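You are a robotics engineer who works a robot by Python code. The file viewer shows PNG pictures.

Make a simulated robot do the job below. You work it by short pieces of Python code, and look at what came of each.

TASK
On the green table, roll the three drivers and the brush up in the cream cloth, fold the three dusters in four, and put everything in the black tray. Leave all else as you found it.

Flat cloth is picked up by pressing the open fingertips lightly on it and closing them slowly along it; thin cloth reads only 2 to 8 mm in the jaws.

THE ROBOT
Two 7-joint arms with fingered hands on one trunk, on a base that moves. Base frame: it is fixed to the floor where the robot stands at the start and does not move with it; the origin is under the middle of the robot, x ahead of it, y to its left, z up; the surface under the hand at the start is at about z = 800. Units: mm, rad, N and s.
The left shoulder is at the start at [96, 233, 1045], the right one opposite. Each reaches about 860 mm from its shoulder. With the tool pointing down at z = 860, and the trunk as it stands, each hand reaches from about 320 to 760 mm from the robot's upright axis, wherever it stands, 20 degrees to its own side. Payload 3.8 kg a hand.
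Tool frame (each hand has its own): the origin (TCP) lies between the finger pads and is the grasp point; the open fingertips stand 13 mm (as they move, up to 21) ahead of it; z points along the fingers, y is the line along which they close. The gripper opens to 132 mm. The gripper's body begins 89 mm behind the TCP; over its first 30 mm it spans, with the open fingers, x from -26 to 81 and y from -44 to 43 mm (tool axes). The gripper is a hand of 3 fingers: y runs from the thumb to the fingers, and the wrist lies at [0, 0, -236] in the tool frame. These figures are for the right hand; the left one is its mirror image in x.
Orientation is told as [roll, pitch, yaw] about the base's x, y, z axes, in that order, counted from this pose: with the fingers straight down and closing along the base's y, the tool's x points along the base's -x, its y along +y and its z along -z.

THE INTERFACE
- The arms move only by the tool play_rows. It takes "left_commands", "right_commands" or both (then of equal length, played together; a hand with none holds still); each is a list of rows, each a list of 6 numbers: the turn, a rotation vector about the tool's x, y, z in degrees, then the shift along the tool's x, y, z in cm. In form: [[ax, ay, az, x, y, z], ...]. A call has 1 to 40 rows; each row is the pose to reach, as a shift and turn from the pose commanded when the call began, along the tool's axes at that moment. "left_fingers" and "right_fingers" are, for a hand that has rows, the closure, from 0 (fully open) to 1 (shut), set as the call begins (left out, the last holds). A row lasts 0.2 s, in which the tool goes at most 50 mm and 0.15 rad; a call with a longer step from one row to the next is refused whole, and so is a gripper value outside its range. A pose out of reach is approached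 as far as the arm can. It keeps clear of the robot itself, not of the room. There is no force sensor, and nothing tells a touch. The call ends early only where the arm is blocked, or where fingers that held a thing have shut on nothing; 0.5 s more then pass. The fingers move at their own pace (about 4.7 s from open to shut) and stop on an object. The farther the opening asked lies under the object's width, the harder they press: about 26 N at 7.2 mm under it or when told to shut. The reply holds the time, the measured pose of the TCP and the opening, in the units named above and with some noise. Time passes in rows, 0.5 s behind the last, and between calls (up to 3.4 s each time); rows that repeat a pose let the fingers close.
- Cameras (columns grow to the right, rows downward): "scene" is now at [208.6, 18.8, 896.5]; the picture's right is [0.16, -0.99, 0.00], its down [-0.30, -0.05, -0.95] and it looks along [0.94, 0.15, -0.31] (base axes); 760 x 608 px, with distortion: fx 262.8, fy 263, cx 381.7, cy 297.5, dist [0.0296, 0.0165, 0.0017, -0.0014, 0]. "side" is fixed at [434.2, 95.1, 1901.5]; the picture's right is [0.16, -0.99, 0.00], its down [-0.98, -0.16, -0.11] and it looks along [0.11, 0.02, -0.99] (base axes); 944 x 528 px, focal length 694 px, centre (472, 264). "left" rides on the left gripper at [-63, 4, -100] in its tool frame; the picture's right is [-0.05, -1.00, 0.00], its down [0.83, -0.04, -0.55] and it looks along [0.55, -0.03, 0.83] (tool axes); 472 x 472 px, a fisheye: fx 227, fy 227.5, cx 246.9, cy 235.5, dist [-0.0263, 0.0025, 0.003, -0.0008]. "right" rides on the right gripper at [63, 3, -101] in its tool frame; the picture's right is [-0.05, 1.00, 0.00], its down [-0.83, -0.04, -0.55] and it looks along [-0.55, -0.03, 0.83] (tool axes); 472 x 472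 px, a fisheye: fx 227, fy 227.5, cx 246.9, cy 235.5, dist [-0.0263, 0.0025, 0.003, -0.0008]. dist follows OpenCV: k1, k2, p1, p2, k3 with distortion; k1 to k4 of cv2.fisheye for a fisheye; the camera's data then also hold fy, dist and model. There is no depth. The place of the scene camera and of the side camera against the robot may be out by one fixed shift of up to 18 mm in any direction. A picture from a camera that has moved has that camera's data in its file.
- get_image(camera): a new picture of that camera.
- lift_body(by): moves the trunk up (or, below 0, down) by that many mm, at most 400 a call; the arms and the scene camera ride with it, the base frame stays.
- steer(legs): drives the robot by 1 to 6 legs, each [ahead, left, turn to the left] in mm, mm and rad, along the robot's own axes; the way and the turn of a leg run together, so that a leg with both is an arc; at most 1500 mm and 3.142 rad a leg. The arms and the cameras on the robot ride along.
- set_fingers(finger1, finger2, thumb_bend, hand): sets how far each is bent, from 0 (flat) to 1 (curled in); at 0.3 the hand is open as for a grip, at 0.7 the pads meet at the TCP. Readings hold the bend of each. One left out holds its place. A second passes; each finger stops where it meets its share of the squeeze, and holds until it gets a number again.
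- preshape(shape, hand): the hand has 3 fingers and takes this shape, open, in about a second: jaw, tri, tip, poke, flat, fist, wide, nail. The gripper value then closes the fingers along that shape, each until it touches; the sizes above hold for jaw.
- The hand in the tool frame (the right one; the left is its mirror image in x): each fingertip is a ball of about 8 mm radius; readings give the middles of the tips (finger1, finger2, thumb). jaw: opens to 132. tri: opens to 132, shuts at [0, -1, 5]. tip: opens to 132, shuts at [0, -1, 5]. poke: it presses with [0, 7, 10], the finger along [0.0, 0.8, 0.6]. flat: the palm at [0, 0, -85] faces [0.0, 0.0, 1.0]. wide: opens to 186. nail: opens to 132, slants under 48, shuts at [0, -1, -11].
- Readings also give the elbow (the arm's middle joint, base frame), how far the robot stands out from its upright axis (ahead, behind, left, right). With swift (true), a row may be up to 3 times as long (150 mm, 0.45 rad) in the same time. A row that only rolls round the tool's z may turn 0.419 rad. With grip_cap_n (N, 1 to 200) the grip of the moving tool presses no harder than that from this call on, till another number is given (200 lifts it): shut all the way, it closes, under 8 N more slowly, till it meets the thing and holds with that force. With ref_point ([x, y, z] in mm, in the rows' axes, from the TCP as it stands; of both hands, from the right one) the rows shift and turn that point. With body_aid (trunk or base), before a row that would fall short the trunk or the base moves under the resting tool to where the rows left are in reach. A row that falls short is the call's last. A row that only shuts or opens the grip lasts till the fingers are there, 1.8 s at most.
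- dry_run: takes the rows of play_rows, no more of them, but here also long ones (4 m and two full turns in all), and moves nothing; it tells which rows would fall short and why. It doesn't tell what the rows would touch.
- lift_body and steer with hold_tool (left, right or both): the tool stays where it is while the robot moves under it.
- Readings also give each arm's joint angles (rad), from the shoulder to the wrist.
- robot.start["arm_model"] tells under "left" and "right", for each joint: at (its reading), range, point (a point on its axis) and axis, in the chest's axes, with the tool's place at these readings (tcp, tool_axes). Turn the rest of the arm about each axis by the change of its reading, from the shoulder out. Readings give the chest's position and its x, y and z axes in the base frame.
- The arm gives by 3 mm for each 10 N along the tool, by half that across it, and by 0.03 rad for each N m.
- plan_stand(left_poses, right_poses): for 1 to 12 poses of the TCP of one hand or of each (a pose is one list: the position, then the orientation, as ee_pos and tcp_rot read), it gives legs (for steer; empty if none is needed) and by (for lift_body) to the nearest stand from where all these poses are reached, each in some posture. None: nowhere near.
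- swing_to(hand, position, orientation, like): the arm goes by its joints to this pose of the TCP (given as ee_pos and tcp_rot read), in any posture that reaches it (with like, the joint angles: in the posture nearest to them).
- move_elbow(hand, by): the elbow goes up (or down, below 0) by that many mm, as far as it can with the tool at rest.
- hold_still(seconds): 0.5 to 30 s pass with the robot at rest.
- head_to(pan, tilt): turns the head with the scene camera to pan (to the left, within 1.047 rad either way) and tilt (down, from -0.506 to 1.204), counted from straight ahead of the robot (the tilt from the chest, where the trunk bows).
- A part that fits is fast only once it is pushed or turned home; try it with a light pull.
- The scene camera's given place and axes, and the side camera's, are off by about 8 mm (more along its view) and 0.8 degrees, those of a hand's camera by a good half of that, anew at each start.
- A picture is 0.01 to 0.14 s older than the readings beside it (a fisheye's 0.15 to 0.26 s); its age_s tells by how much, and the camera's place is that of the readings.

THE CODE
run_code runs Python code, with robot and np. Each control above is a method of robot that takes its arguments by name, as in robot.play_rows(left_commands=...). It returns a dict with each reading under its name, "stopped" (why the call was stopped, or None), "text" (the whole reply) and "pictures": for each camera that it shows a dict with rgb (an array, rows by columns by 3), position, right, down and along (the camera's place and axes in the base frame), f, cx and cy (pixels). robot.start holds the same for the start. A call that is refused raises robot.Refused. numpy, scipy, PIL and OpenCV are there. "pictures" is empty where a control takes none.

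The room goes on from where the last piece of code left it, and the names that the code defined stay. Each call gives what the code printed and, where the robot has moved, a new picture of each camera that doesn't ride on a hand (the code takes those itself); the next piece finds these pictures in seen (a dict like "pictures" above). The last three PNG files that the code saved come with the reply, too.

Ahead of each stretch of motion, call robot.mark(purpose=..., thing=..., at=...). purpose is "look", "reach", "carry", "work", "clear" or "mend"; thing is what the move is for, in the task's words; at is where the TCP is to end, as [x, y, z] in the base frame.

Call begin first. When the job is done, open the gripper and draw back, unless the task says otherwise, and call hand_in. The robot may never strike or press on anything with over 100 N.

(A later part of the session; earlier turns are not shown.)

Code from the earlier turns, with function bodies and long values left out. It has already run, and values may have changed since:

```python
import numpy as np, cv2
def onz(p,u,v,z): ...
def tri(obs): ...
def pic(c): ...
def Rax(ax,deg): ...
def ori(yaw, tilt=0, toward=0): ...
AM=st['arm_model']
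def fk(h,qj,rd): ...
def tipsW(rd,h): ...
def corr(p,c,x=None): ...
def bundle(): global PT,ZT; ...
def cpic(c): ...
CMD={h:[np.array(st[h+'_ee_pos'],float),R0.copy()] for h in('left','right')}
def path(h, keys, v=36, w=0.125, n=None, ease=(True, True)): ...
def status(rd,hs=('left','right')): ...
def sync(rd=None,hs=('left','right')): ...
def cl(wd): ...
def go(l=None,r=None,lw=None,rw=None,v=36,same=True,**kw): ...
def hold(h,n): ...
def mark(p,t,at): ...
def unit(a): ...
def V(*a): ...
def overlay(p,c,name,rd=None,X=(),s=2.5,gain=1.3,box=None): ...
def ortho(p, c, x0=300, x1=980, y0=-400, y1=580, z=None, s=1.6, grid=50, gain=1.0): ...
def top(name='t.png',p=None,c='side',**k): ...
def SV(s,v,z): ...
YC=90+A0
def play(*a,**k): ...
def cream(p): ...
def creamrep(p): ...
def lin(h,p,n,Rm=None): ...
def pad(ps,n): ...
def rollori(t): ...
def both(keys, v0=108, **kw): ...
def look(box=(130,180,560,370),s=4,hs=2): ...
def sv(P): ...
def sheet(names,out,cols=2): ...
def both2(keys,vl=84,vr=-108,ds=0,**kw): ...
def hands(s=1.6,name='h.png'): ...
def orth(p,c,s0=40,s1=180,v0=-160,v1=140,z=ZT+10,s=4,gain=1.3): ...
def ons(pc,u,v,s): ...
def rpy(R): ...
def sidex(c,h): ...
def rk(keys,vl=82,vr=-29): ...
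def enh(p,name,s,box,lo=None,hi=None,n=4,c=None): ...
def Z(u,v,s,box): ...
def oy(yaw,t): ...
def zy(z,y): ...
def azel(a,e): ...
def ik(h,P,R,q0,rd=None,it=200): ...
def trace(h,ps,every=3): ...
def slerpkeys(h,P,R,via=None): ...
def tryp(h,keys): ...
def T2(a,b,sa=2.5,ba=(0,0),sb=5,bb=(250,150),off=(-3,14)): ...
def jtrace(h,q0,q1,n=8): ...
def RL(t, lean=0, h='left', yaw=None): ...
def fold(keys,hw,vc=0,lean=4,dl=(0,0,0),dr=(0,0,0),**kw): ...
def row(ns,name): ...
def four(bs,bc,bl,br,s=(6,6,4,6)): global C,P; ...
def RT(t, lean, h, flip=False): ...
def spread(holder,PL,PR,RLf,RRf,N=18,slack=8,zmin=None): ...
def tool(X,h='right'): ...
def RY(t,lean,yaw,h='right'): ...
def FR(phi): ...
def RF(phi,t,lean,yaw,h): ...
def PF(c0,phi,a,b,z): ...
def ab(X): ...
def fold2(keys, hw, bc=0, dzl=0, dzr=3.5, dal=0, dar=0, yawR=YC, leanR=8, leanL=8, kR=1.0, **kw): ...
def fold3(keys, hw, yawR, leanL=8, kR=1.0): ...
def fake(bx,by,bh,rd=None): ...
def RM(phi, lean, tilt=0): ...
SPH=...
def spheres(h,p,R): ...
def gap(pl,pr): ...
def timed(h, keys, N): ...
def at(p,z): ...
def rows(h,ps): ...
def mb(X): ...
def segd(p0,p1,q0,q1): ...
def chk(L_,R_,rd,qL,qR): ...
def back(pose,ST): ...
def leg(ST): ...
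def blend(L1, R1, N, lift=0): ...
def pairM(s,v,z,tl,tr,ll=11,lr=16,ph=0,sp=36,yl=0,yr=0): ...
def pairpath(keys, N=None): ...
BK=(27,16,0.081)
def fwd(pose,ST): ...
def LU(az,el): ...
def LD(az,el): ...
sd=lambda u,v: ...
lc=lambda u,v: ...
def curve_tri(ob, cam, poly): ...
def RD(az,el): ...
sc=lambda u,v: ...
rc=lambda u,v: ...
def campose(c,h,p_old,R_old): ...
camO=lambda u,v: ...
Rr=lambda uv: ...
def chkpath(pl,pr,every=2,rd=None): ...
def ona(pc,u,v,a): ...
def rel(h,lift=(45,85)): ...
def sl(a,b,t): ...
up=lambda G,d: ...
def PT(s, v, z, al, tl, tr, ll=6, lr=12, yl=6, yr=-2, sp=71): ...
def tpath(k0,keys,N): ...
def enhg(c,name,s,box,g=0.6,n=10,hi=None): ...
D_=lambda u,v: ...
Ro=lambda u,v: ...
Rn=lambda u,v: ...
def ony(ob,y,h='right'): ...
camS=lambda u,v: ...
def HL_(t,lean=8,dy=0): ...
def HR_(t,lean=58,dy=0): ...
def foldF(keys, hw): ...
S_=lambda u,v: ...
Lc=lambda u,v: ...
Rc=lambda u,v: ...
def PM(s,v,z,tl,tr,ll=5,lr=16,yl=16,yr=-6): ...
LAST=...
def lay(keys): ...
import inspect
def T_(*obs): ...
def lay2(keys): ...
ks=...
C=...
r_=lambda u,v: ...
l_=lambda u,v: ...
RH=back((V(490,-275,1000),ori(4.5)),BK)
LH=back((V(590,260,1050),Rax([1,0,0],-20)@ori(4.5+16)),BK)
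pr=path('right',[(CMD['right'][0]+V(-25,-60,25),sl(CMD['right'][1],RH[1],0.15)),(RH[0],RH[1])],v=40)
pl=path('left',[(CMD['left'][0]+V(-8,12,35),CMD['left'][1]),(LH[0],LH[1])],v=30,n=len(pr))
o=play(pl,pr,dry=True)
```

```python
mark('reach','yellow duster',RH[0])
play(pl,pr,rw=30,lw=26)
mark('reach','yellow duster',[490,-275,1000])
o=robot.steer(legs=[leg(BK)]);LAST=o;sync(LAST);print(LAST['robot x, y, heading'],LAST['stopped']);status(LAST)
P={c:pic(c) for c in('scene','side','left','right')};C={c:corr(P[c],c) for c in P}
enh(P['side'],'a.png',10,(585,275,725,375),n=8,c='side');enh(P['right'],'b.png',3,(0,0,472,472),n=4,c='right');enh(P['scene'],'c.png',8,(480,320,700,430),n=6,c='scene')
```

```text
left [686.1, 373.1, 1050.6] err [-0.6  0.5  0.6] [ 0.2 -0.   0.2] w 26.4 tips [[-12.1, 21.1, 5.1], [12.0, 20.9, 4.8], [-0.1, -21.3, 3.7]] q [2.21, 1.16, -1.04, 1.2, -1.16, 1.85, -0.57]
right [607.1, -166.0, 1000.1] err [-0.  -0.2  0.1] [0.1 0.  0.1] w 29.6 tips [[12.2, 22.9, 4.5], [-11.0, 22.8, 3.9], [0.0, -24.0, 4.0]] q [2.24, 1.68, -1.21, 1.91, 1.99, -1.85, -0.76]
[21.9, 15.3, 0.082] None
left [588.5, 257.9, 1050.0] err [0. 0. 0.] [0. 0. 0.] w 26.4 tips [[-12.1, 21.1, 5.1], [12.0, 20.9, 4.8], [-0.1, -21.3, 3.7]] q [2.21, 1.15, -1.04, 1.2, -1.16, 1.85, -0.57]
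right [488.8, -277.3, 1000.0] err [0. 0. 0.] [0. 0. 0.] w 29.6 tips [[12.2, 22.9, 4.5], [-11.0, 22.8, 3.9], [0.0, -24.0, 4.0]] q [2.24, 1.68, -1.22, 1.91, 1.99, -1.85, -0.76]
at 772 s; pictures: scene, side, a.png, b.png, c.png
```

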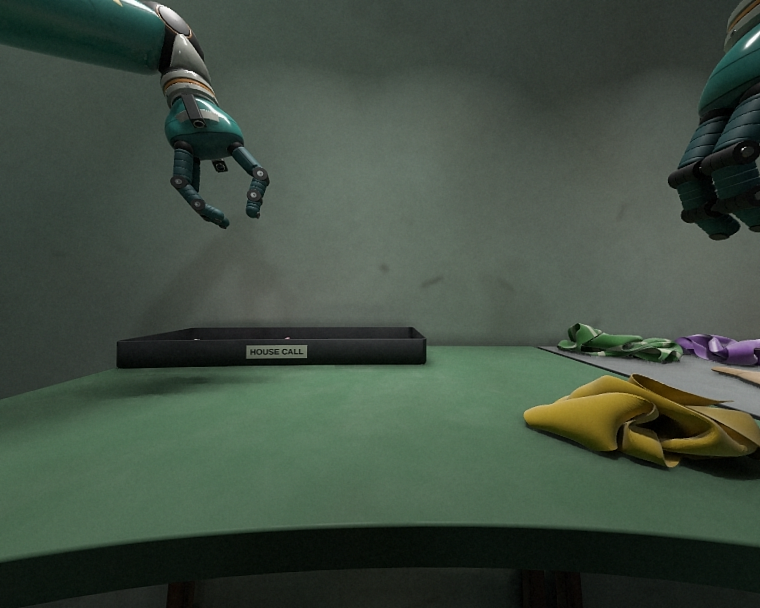

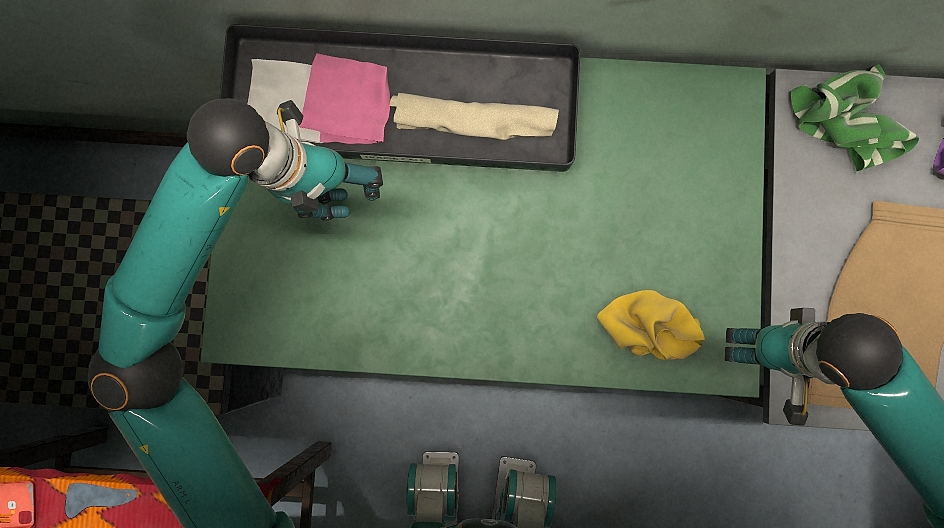

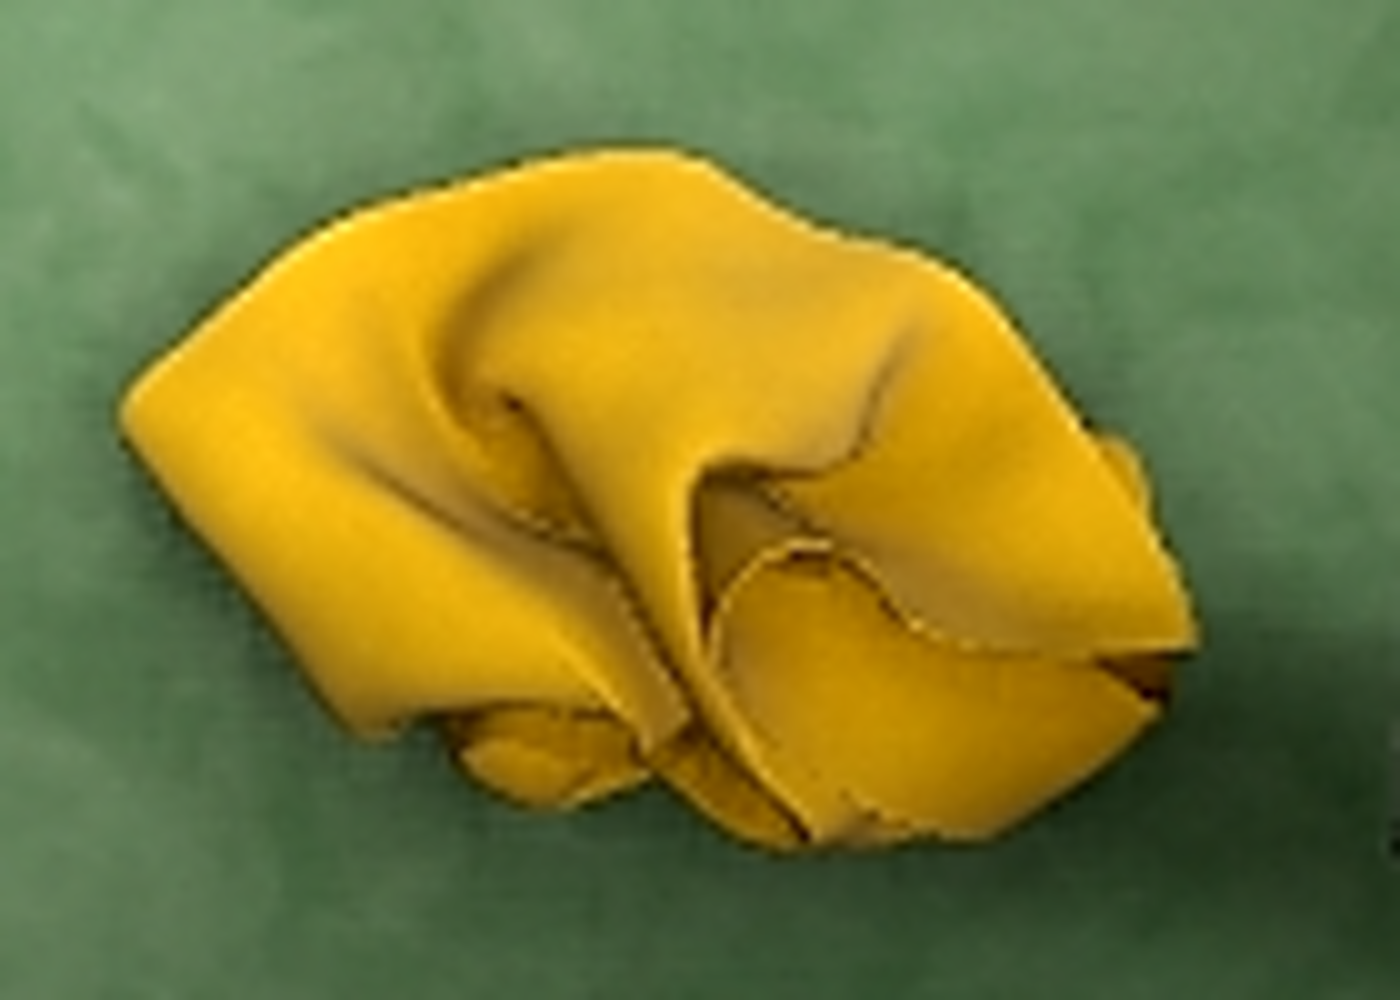

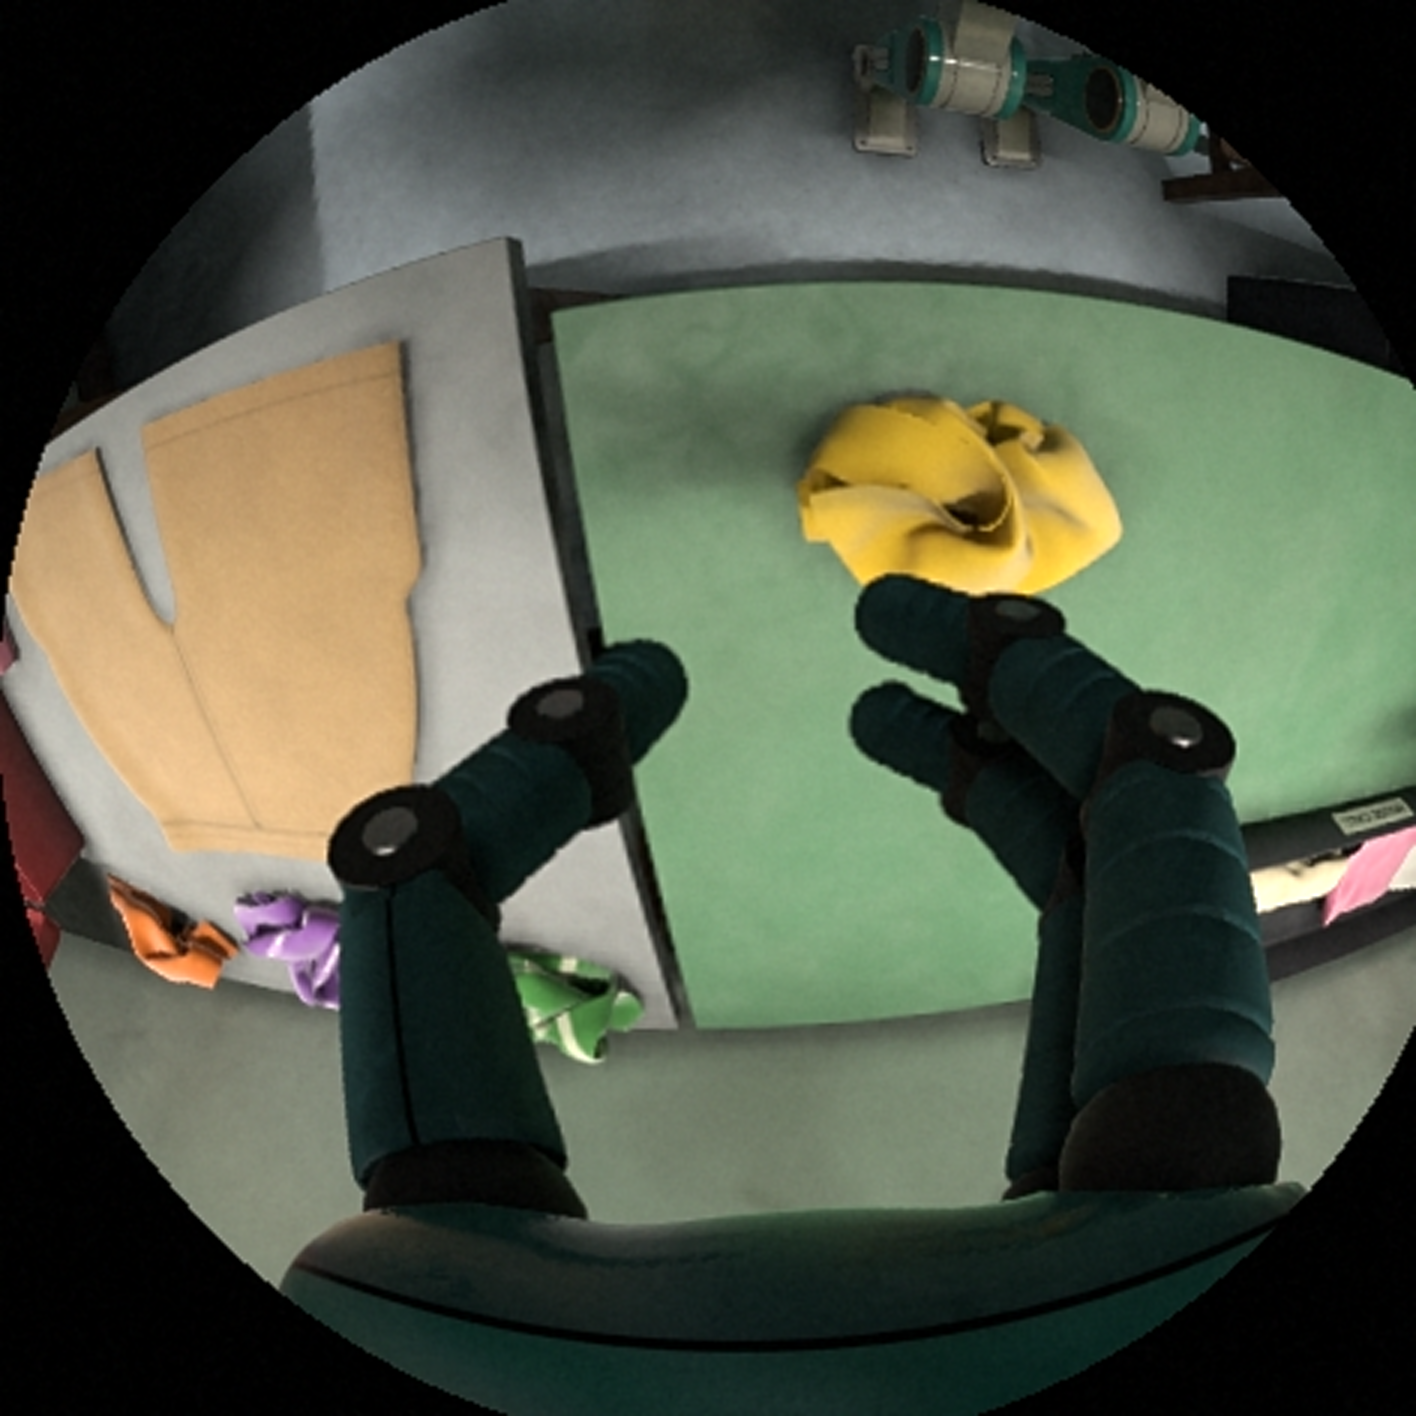

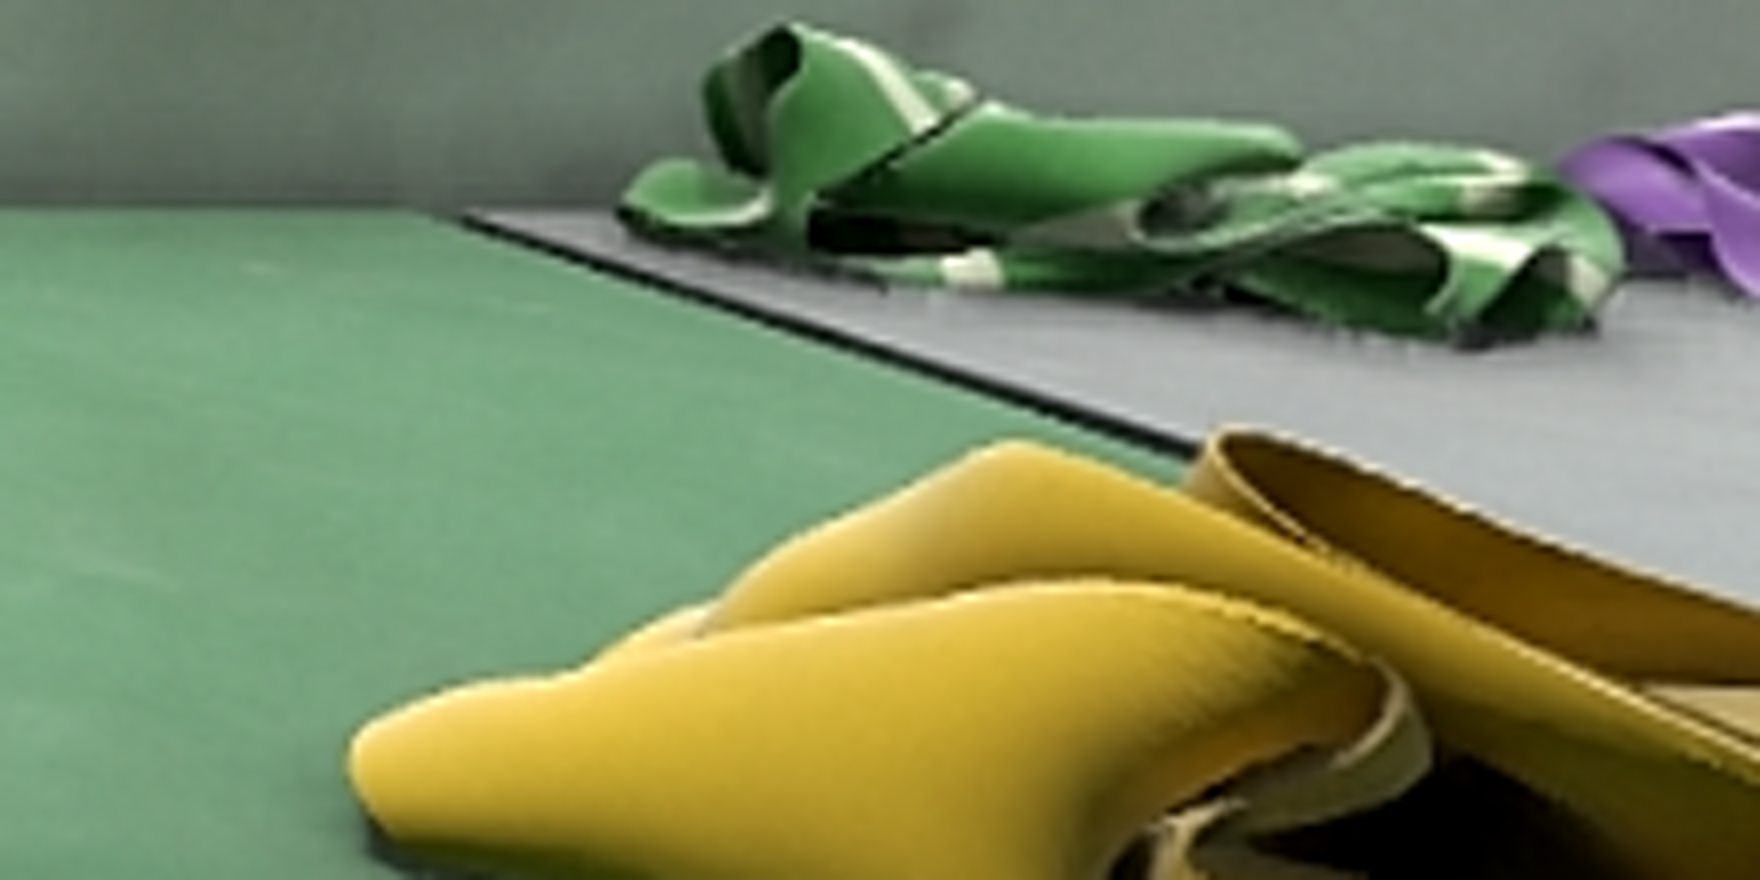

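```python
enh(P['right'],'a.png',12,(255,120,385,210),n=12,c='right');enhg('scene','b.png',9,(590,360,760,485),g=0.7,n=12,hi=170)
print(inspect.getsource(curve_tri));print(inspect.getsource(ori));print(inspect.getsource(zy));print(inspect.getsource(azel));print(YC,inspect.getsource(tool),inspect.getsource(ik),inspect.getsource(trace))
```

```text
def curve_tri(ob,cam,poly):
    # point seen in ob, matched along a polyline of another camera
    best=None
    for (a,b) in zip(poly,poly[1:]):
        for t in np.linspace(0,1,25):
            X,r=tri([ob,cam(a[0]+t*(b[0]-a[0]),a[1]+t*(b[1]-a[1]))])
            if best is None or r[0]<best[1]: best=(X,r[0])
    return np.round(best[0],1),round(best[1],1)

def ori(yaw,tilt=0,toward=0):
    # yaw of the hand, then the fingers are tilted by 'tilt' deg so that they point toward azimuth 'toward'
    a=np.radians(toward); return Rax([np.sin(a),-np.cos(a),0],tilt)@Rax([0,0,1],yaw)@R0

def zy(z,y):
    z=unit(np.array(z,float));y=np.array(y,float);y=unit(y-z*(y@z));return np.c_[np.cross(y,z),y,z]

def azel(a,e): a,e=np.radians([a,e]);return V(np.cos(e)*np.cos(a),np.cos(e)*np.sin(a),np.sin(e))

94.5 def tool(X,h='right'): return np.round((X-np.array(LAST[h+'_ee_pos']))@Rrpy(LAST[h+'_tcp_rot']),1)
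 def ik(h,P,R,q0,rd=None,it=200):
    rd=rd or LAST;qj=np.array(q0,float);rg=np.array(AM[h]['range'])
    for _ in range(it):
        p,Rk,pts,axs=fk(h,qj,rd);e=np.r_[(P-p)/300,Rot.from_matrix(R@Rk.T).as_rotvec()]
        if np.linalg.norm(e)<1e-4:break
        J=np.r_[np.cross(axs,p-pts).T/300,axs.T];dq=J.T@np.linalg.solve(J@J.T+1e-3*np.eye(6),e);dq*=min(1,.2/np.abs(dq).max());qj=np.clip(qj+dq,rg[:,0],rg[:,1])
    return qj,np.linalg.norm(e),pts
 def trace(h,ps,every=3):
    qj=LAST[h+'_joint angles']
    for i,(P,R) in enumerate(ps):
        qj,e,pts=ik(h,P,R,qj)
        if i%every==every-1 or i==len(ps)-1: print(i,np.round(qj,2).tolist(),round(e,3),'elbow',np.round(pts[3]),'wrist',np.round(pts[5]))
at 772 s; pictures: a.png, b.png
```

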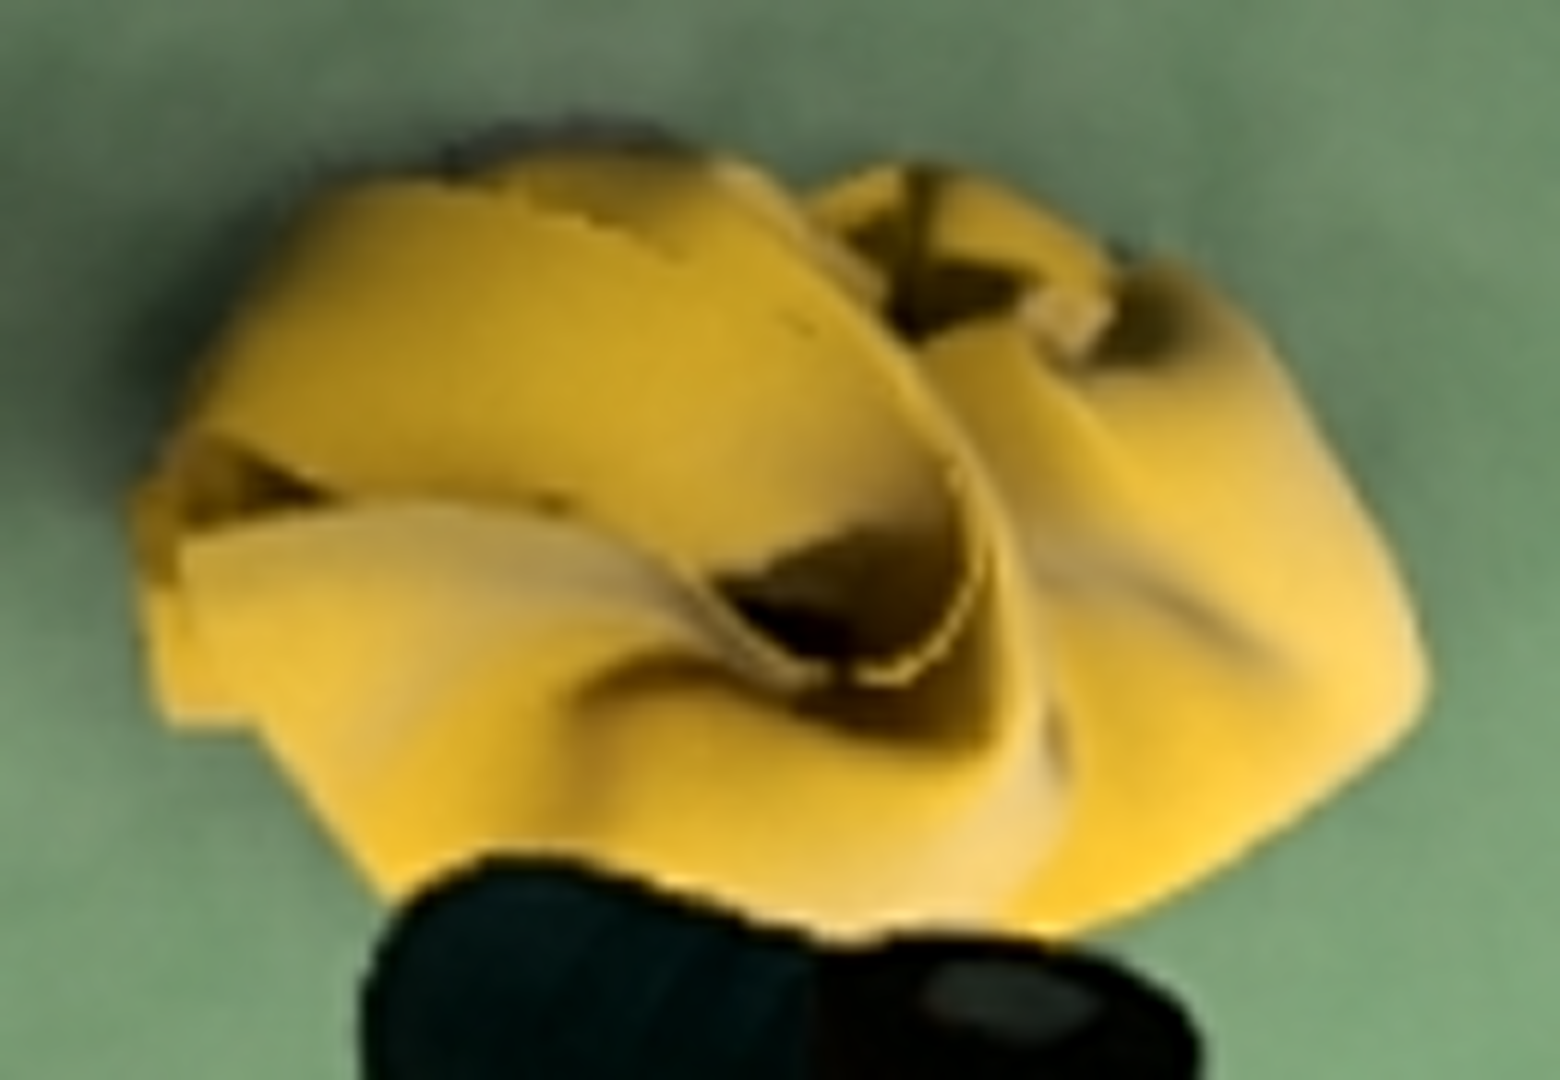

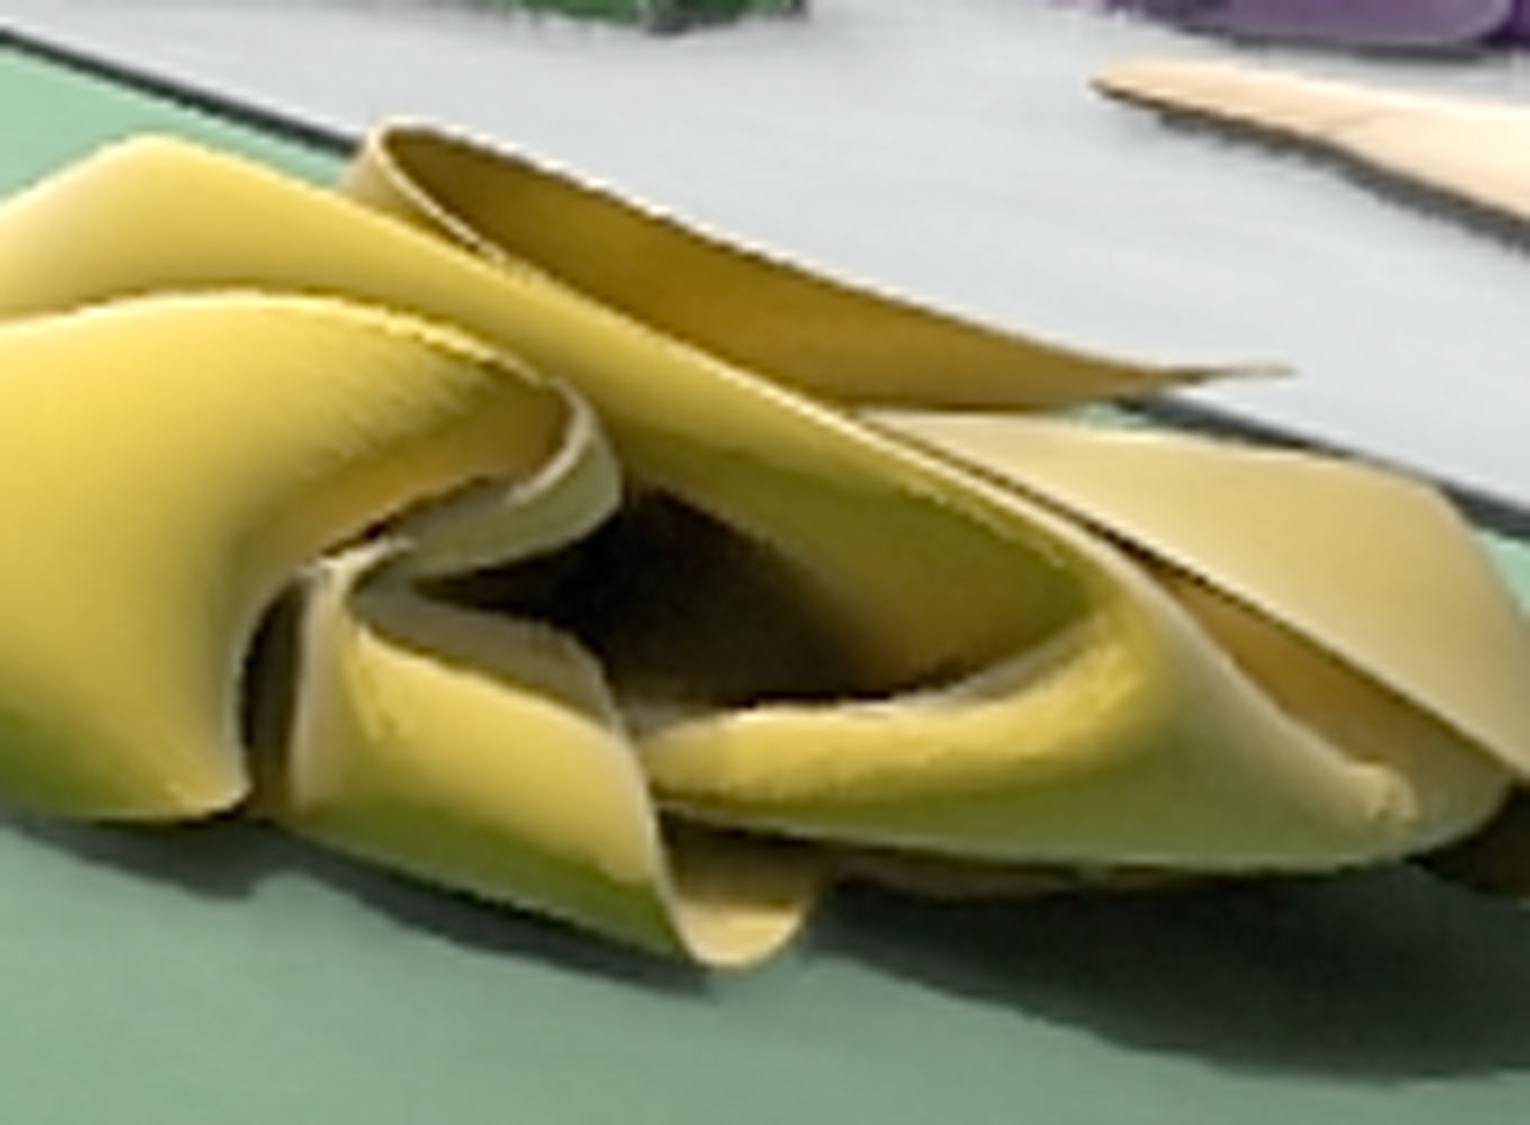

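```python
s_=lambda u,v:(C['side'],585+u/10-.5,275+v/10-.5);r_=lambda u,v:(C['right'],255+u/12-.5,120+v/12-.5);c_=lambda u,v:(C['scene'],590+u/9-.5,360+v/9-.5)
def TT(*o):
    X,e=tri(o);return X.round(1),np.round(e,1)
print('corner',TT(s_(1197,648),r_(178,545),c_(1295,372)))
print('corner',TT(s_(1197,648),r_(178,545)))
polyR=[(178,545),(300,515),(430,500),(570,517),(680,575),(760,650),(830,678),(900,672),(975,570),(960,470)]
polyC=[(1295,372),(1130,370),(900,305),(650,205),(420,122),(380,135),(430,210),(520,270)]
for p in[(1100,655),(1000,655),(930,630),(880,585),(820,543),(750,570),(712,640)]: print('e1',p,curve_tri(s_(*p),c_,polyC),curve_tri(s_(*p),r_,polyR))
polyR2=[(178,545),(190,620),(250,720),(320,810),(390,900)]
for p in[(1175,580),(1140,505),(1090,430),(1000,310)]: print('e2',p,curve_tri(s_(*p),r_,polyR2),curve_tri(s_(*p),c_,[(1295,372),(1130,398),(1030,410),(860,412)]))
print('low corner',TT(s_(1160,710),r_(205,440)),TT(s_(1160,710),c_(1430,485)))
print('low2',TT(s_(1115,438),r_(165,722)))
print('low edge',TT(s_(1100,660),r_(330,495)))
```

```text
corner (array([ 493.9, -257.9,  848.1]), array([1.8, 1.9, 0.9]))
corner (array([ 494.5, -257.7,  846.8]), array([1.8, 1.8]))
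e1 (1100, 655) (array([ 489.4, -241.8,  848.7]), 0.0) (array([ 489.2, -240.2,  853.8]), 0.1)
e1 (1000, 655) (array([ 486.8, -225.6,  853.1]), 0.1) (array([ 484.1, -208.2,  910.2]), 0.0)
e1 (930, 630) (array([ 488.6, -213.3,  858. ]), 0.0) (array([ 486.7, -202. ,  896.6]), 0.0)
e1 (880, 585) (array([ 493.8, -204. ,  861.9]), 0.0) (array([ 492.7, -197.8,  883.4]), 0.0)
e1 (820, 543) (array([ 499. , -196. ,  855.9]), 0.0) (array([ 500.8, -204.9,  823.8]), 0.0)
e1 (750, 570) (array([ 492.3, -184.3,  865.8]), 0.9) (array([ 493. , -185. ,  860.2]), 0.1)
e1 (712, 640) (array([ 481.7, -179.8,  864. ]), 0.0) (array([ 482.2, -182.6,  853.5]), 0.0)
e2 (1175, 580) (array([ 503.3, -256.4,  834. ]), 0.0) (array([ 502.9, -254.2,  840.7]), 0.0)
e2 (1140, 505) (array([ 514.3, -251.9,  827.2]), 0.0) (array([ 513.7, -249.6,  834.4]), 0.0)
e2 (1090, 430) (array([ 525.1, -245.3,  819.4]), 0.0) (array([ 521.2, -245.3,  831.4]), 4.7)
e2 (1000, 310) (array([ 542.4, -232.4,  808.2]), 0.0) (array([ 530.4, -238.9,  829. ]), 15.9)
low corner (array([ 484.9, -255.1,  841.3]), array([2., 2.])) (array([ 482.4, -254.3,  842.9]), array([0.8, 0.8]))
low2 (array([ 526.8, -254. ,  807.4]), array([1.6, 1.6]))
low edge (array([ 489.8, -243.5,  845.2]), array([1., 1.]))
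at 772 s; pictures: none, as the robot has not moved
```

```python
Y0=V(494,-258,848);e1=unit(V(-.2,.97,.12));e2=unit(V(.7,.22,-.68));nY=np.cross(e2,e1);nY*=np.sign(nY[2]);print(nY)
print(AM['right']['range'])
for az,el in[(100,-27),(92,-27),(85,-27),(92,-33)]:
    R=zy(azel(az,el),nY);z=R[:,2];G=Y0+16*e1+16*e2+3*nY-5*z
    q,e,pts=ik('right',G,R,LAST['right_joint angles'])
    print(az,el,'a %.0f mis %.0f'%(np.degrees(np.arctan2(z@e2,z@e1)),np.degrees(np.arcsin(z@nY))),G.round(),q.round(2),round(e,3),pts[3].round())
```

```text
[0.7 0.1 0.7]
[[-1.15192, 2.96706], [-0.40143, 2.56563], [-2.56563, 2.56563], [0.03491, 2.51327], [-2.86234, 2.86234], [-2.00713, 2.00713], [-3.00197, 3.00197]]
100 -27 a 25 mis -23 [ 505. -243.  843.] [ 1.3  1.7 -1.1  1.6  2.9 -1.3 -1. ] 0.001 [ 267. -510. 1054.]
92 -27 a 31 mis -18 [ 504. -243.  843.] [ 0.8  1.7 -0.6  1.7  2.9 -1.1 -1. ] 0.001 [ 238. -522. 1052.]
85 -27 a 35 mis -13 [ 504. -243.  843.] [ 1.1  1.9 -1.   1.8  2.9 -1.  -1.1] 0.218 [ 229. -519. 1089.]
92 -33 a 35 mis -22 [ 504. -243.  844.] [ 1.6  1.8 -1.4  1.8  2.9 -1.1 -1. ] 0.011 [ 247. -513. 1094.]
at 772 s; pictures: none, as the robot has not moved
```

```python
RY=zy(azel(98,-27),nY);GY=Y0+16*e1+16*e2+3*nY-5*RY[:,2]
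pre=GY-48*unit(e1+0.4*RY[:,2])
pr=path('right',[(pre+V(0,-25,45),sl(CMD['right'][1],RY,0.8)),(pre,RY,22)])
print(len(pr));trace('right',pr+[(GY,RY)],3)
o=play(None,pr+[(GY,RY)],dry=True)
c,r=spheres('right',GY,RY);print('lowest',np.sort(c[:,2]-r)[:4],SPH)
```

```text
13
2 [2.16, 1.73, -1.25, 1.81, 2.09, -1.76, -0.8] 0.0 elbow [ 277. -489. 1133.] wrist [ 514. -325. 1212.]
5 [2.03, 1.78, -1.32, 1.65, 2.29, -1.64, -0.88] 0.0 elbow [ 264. -499. 1121.] wrist [ 544. -400. 1160.]
8 [1.86, 1.79, -1.43, 1.5, 2.58, -1.54, -1.0] 0.0 elbow [ 261. -504. 1107.] wrist [ 557. -471. 1081.]
11 [1.44, 1.75, -1.25, 1.45, 2.86, -1.43, -1.08] 0.004 elbow [ 264. -509. 1074.] wrist [ 547. -501.  979.]
13 [1.14, 1.7, -0.92, 1.61, 2.85, -1.25, -0.98] 0.0 elbow [ 259. -514. 1051.] wrist [ 534. -452.  951.]
every row is in reach
right fingertips at the last pose, as now bent (base frame): [[511.0, -227.0, 863.0], [528.0, -232.0, 847.0], [488.0, -250.0, 827.0]]
lowest [814.8 817.1 838.1 839.2] [((12, 25, 3), 10), ((-12, 25, 3), 10), ((0, -25, 3), 10), ((12, 52, -40), 13), ((-12, 52, -40), 13), ((0, -55, -38), 13), ((12, 42, -70), 12), ((-12, 42, -70), 12), ((0, -42, -70), 12), ((0, 18, -112), 27), ((0, -18, -112), 27), ((0, 0, -160), 37), ((0, 0, -195), 36), ((0, 0, -236), 46), ((68, 0, -112), 22), ((84, 0, -128), 15), ((45, 0, -120), 10), ((-35, 0, -115), 9), ((-35, 0, -132), 9)]
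at 772 s; pictures: scene, side
```

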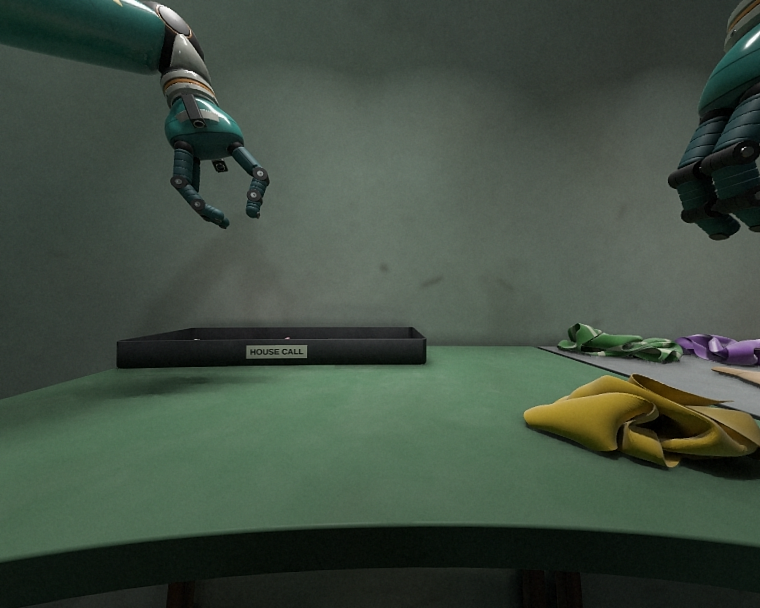

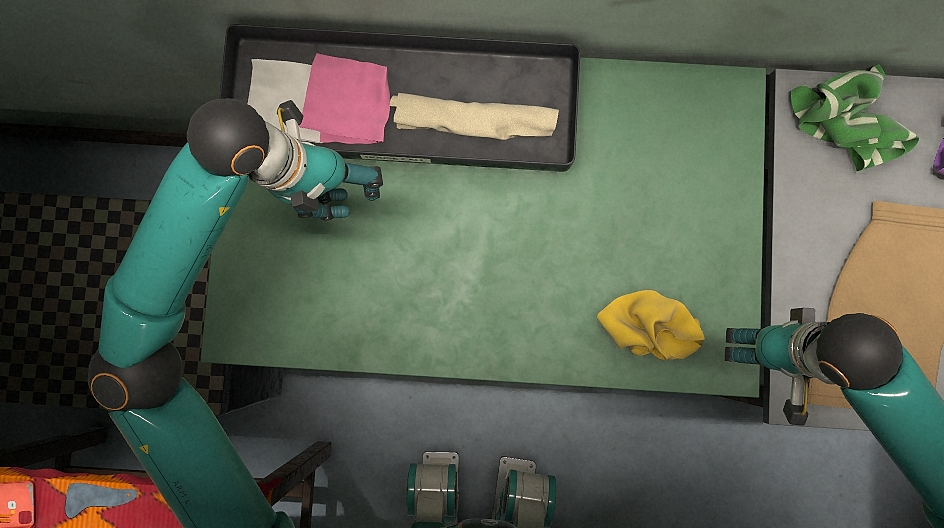

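```python
C0=dict(C)
mark('reach','yellow duster',GY)
play(None,pr,rw=20)
P={c:pic(c) for c in('scene','side','right')};C={c:corr(P[c],c) for c in P}
overlay(P['right'],'right','a.png',LAST,[Y0,Y0+16*e1+16*e2,V(484,-255,842),V(490,-243,845)],s=6,gain=1.4,box=(130,90,370,330))
enh(P['side'],'b.png',8,(620,275,780,395),n=4,c='side')
```

```text
right [513.3, -290.1, 846.6] err [-0.3  0.2  0.9] [ 0.  -0.2 -0.2] w 19.8 tips [[11.8, 17.9, 4.9], [-12.2, 17.8, 4.9], [-0.2, -18.9, 4.1]] q [1.12, 1.7, -0.91, 1.45, 2.86, -1.4, -1.04]
at 775 s; pictures: scene, side, a.png, b.png
```

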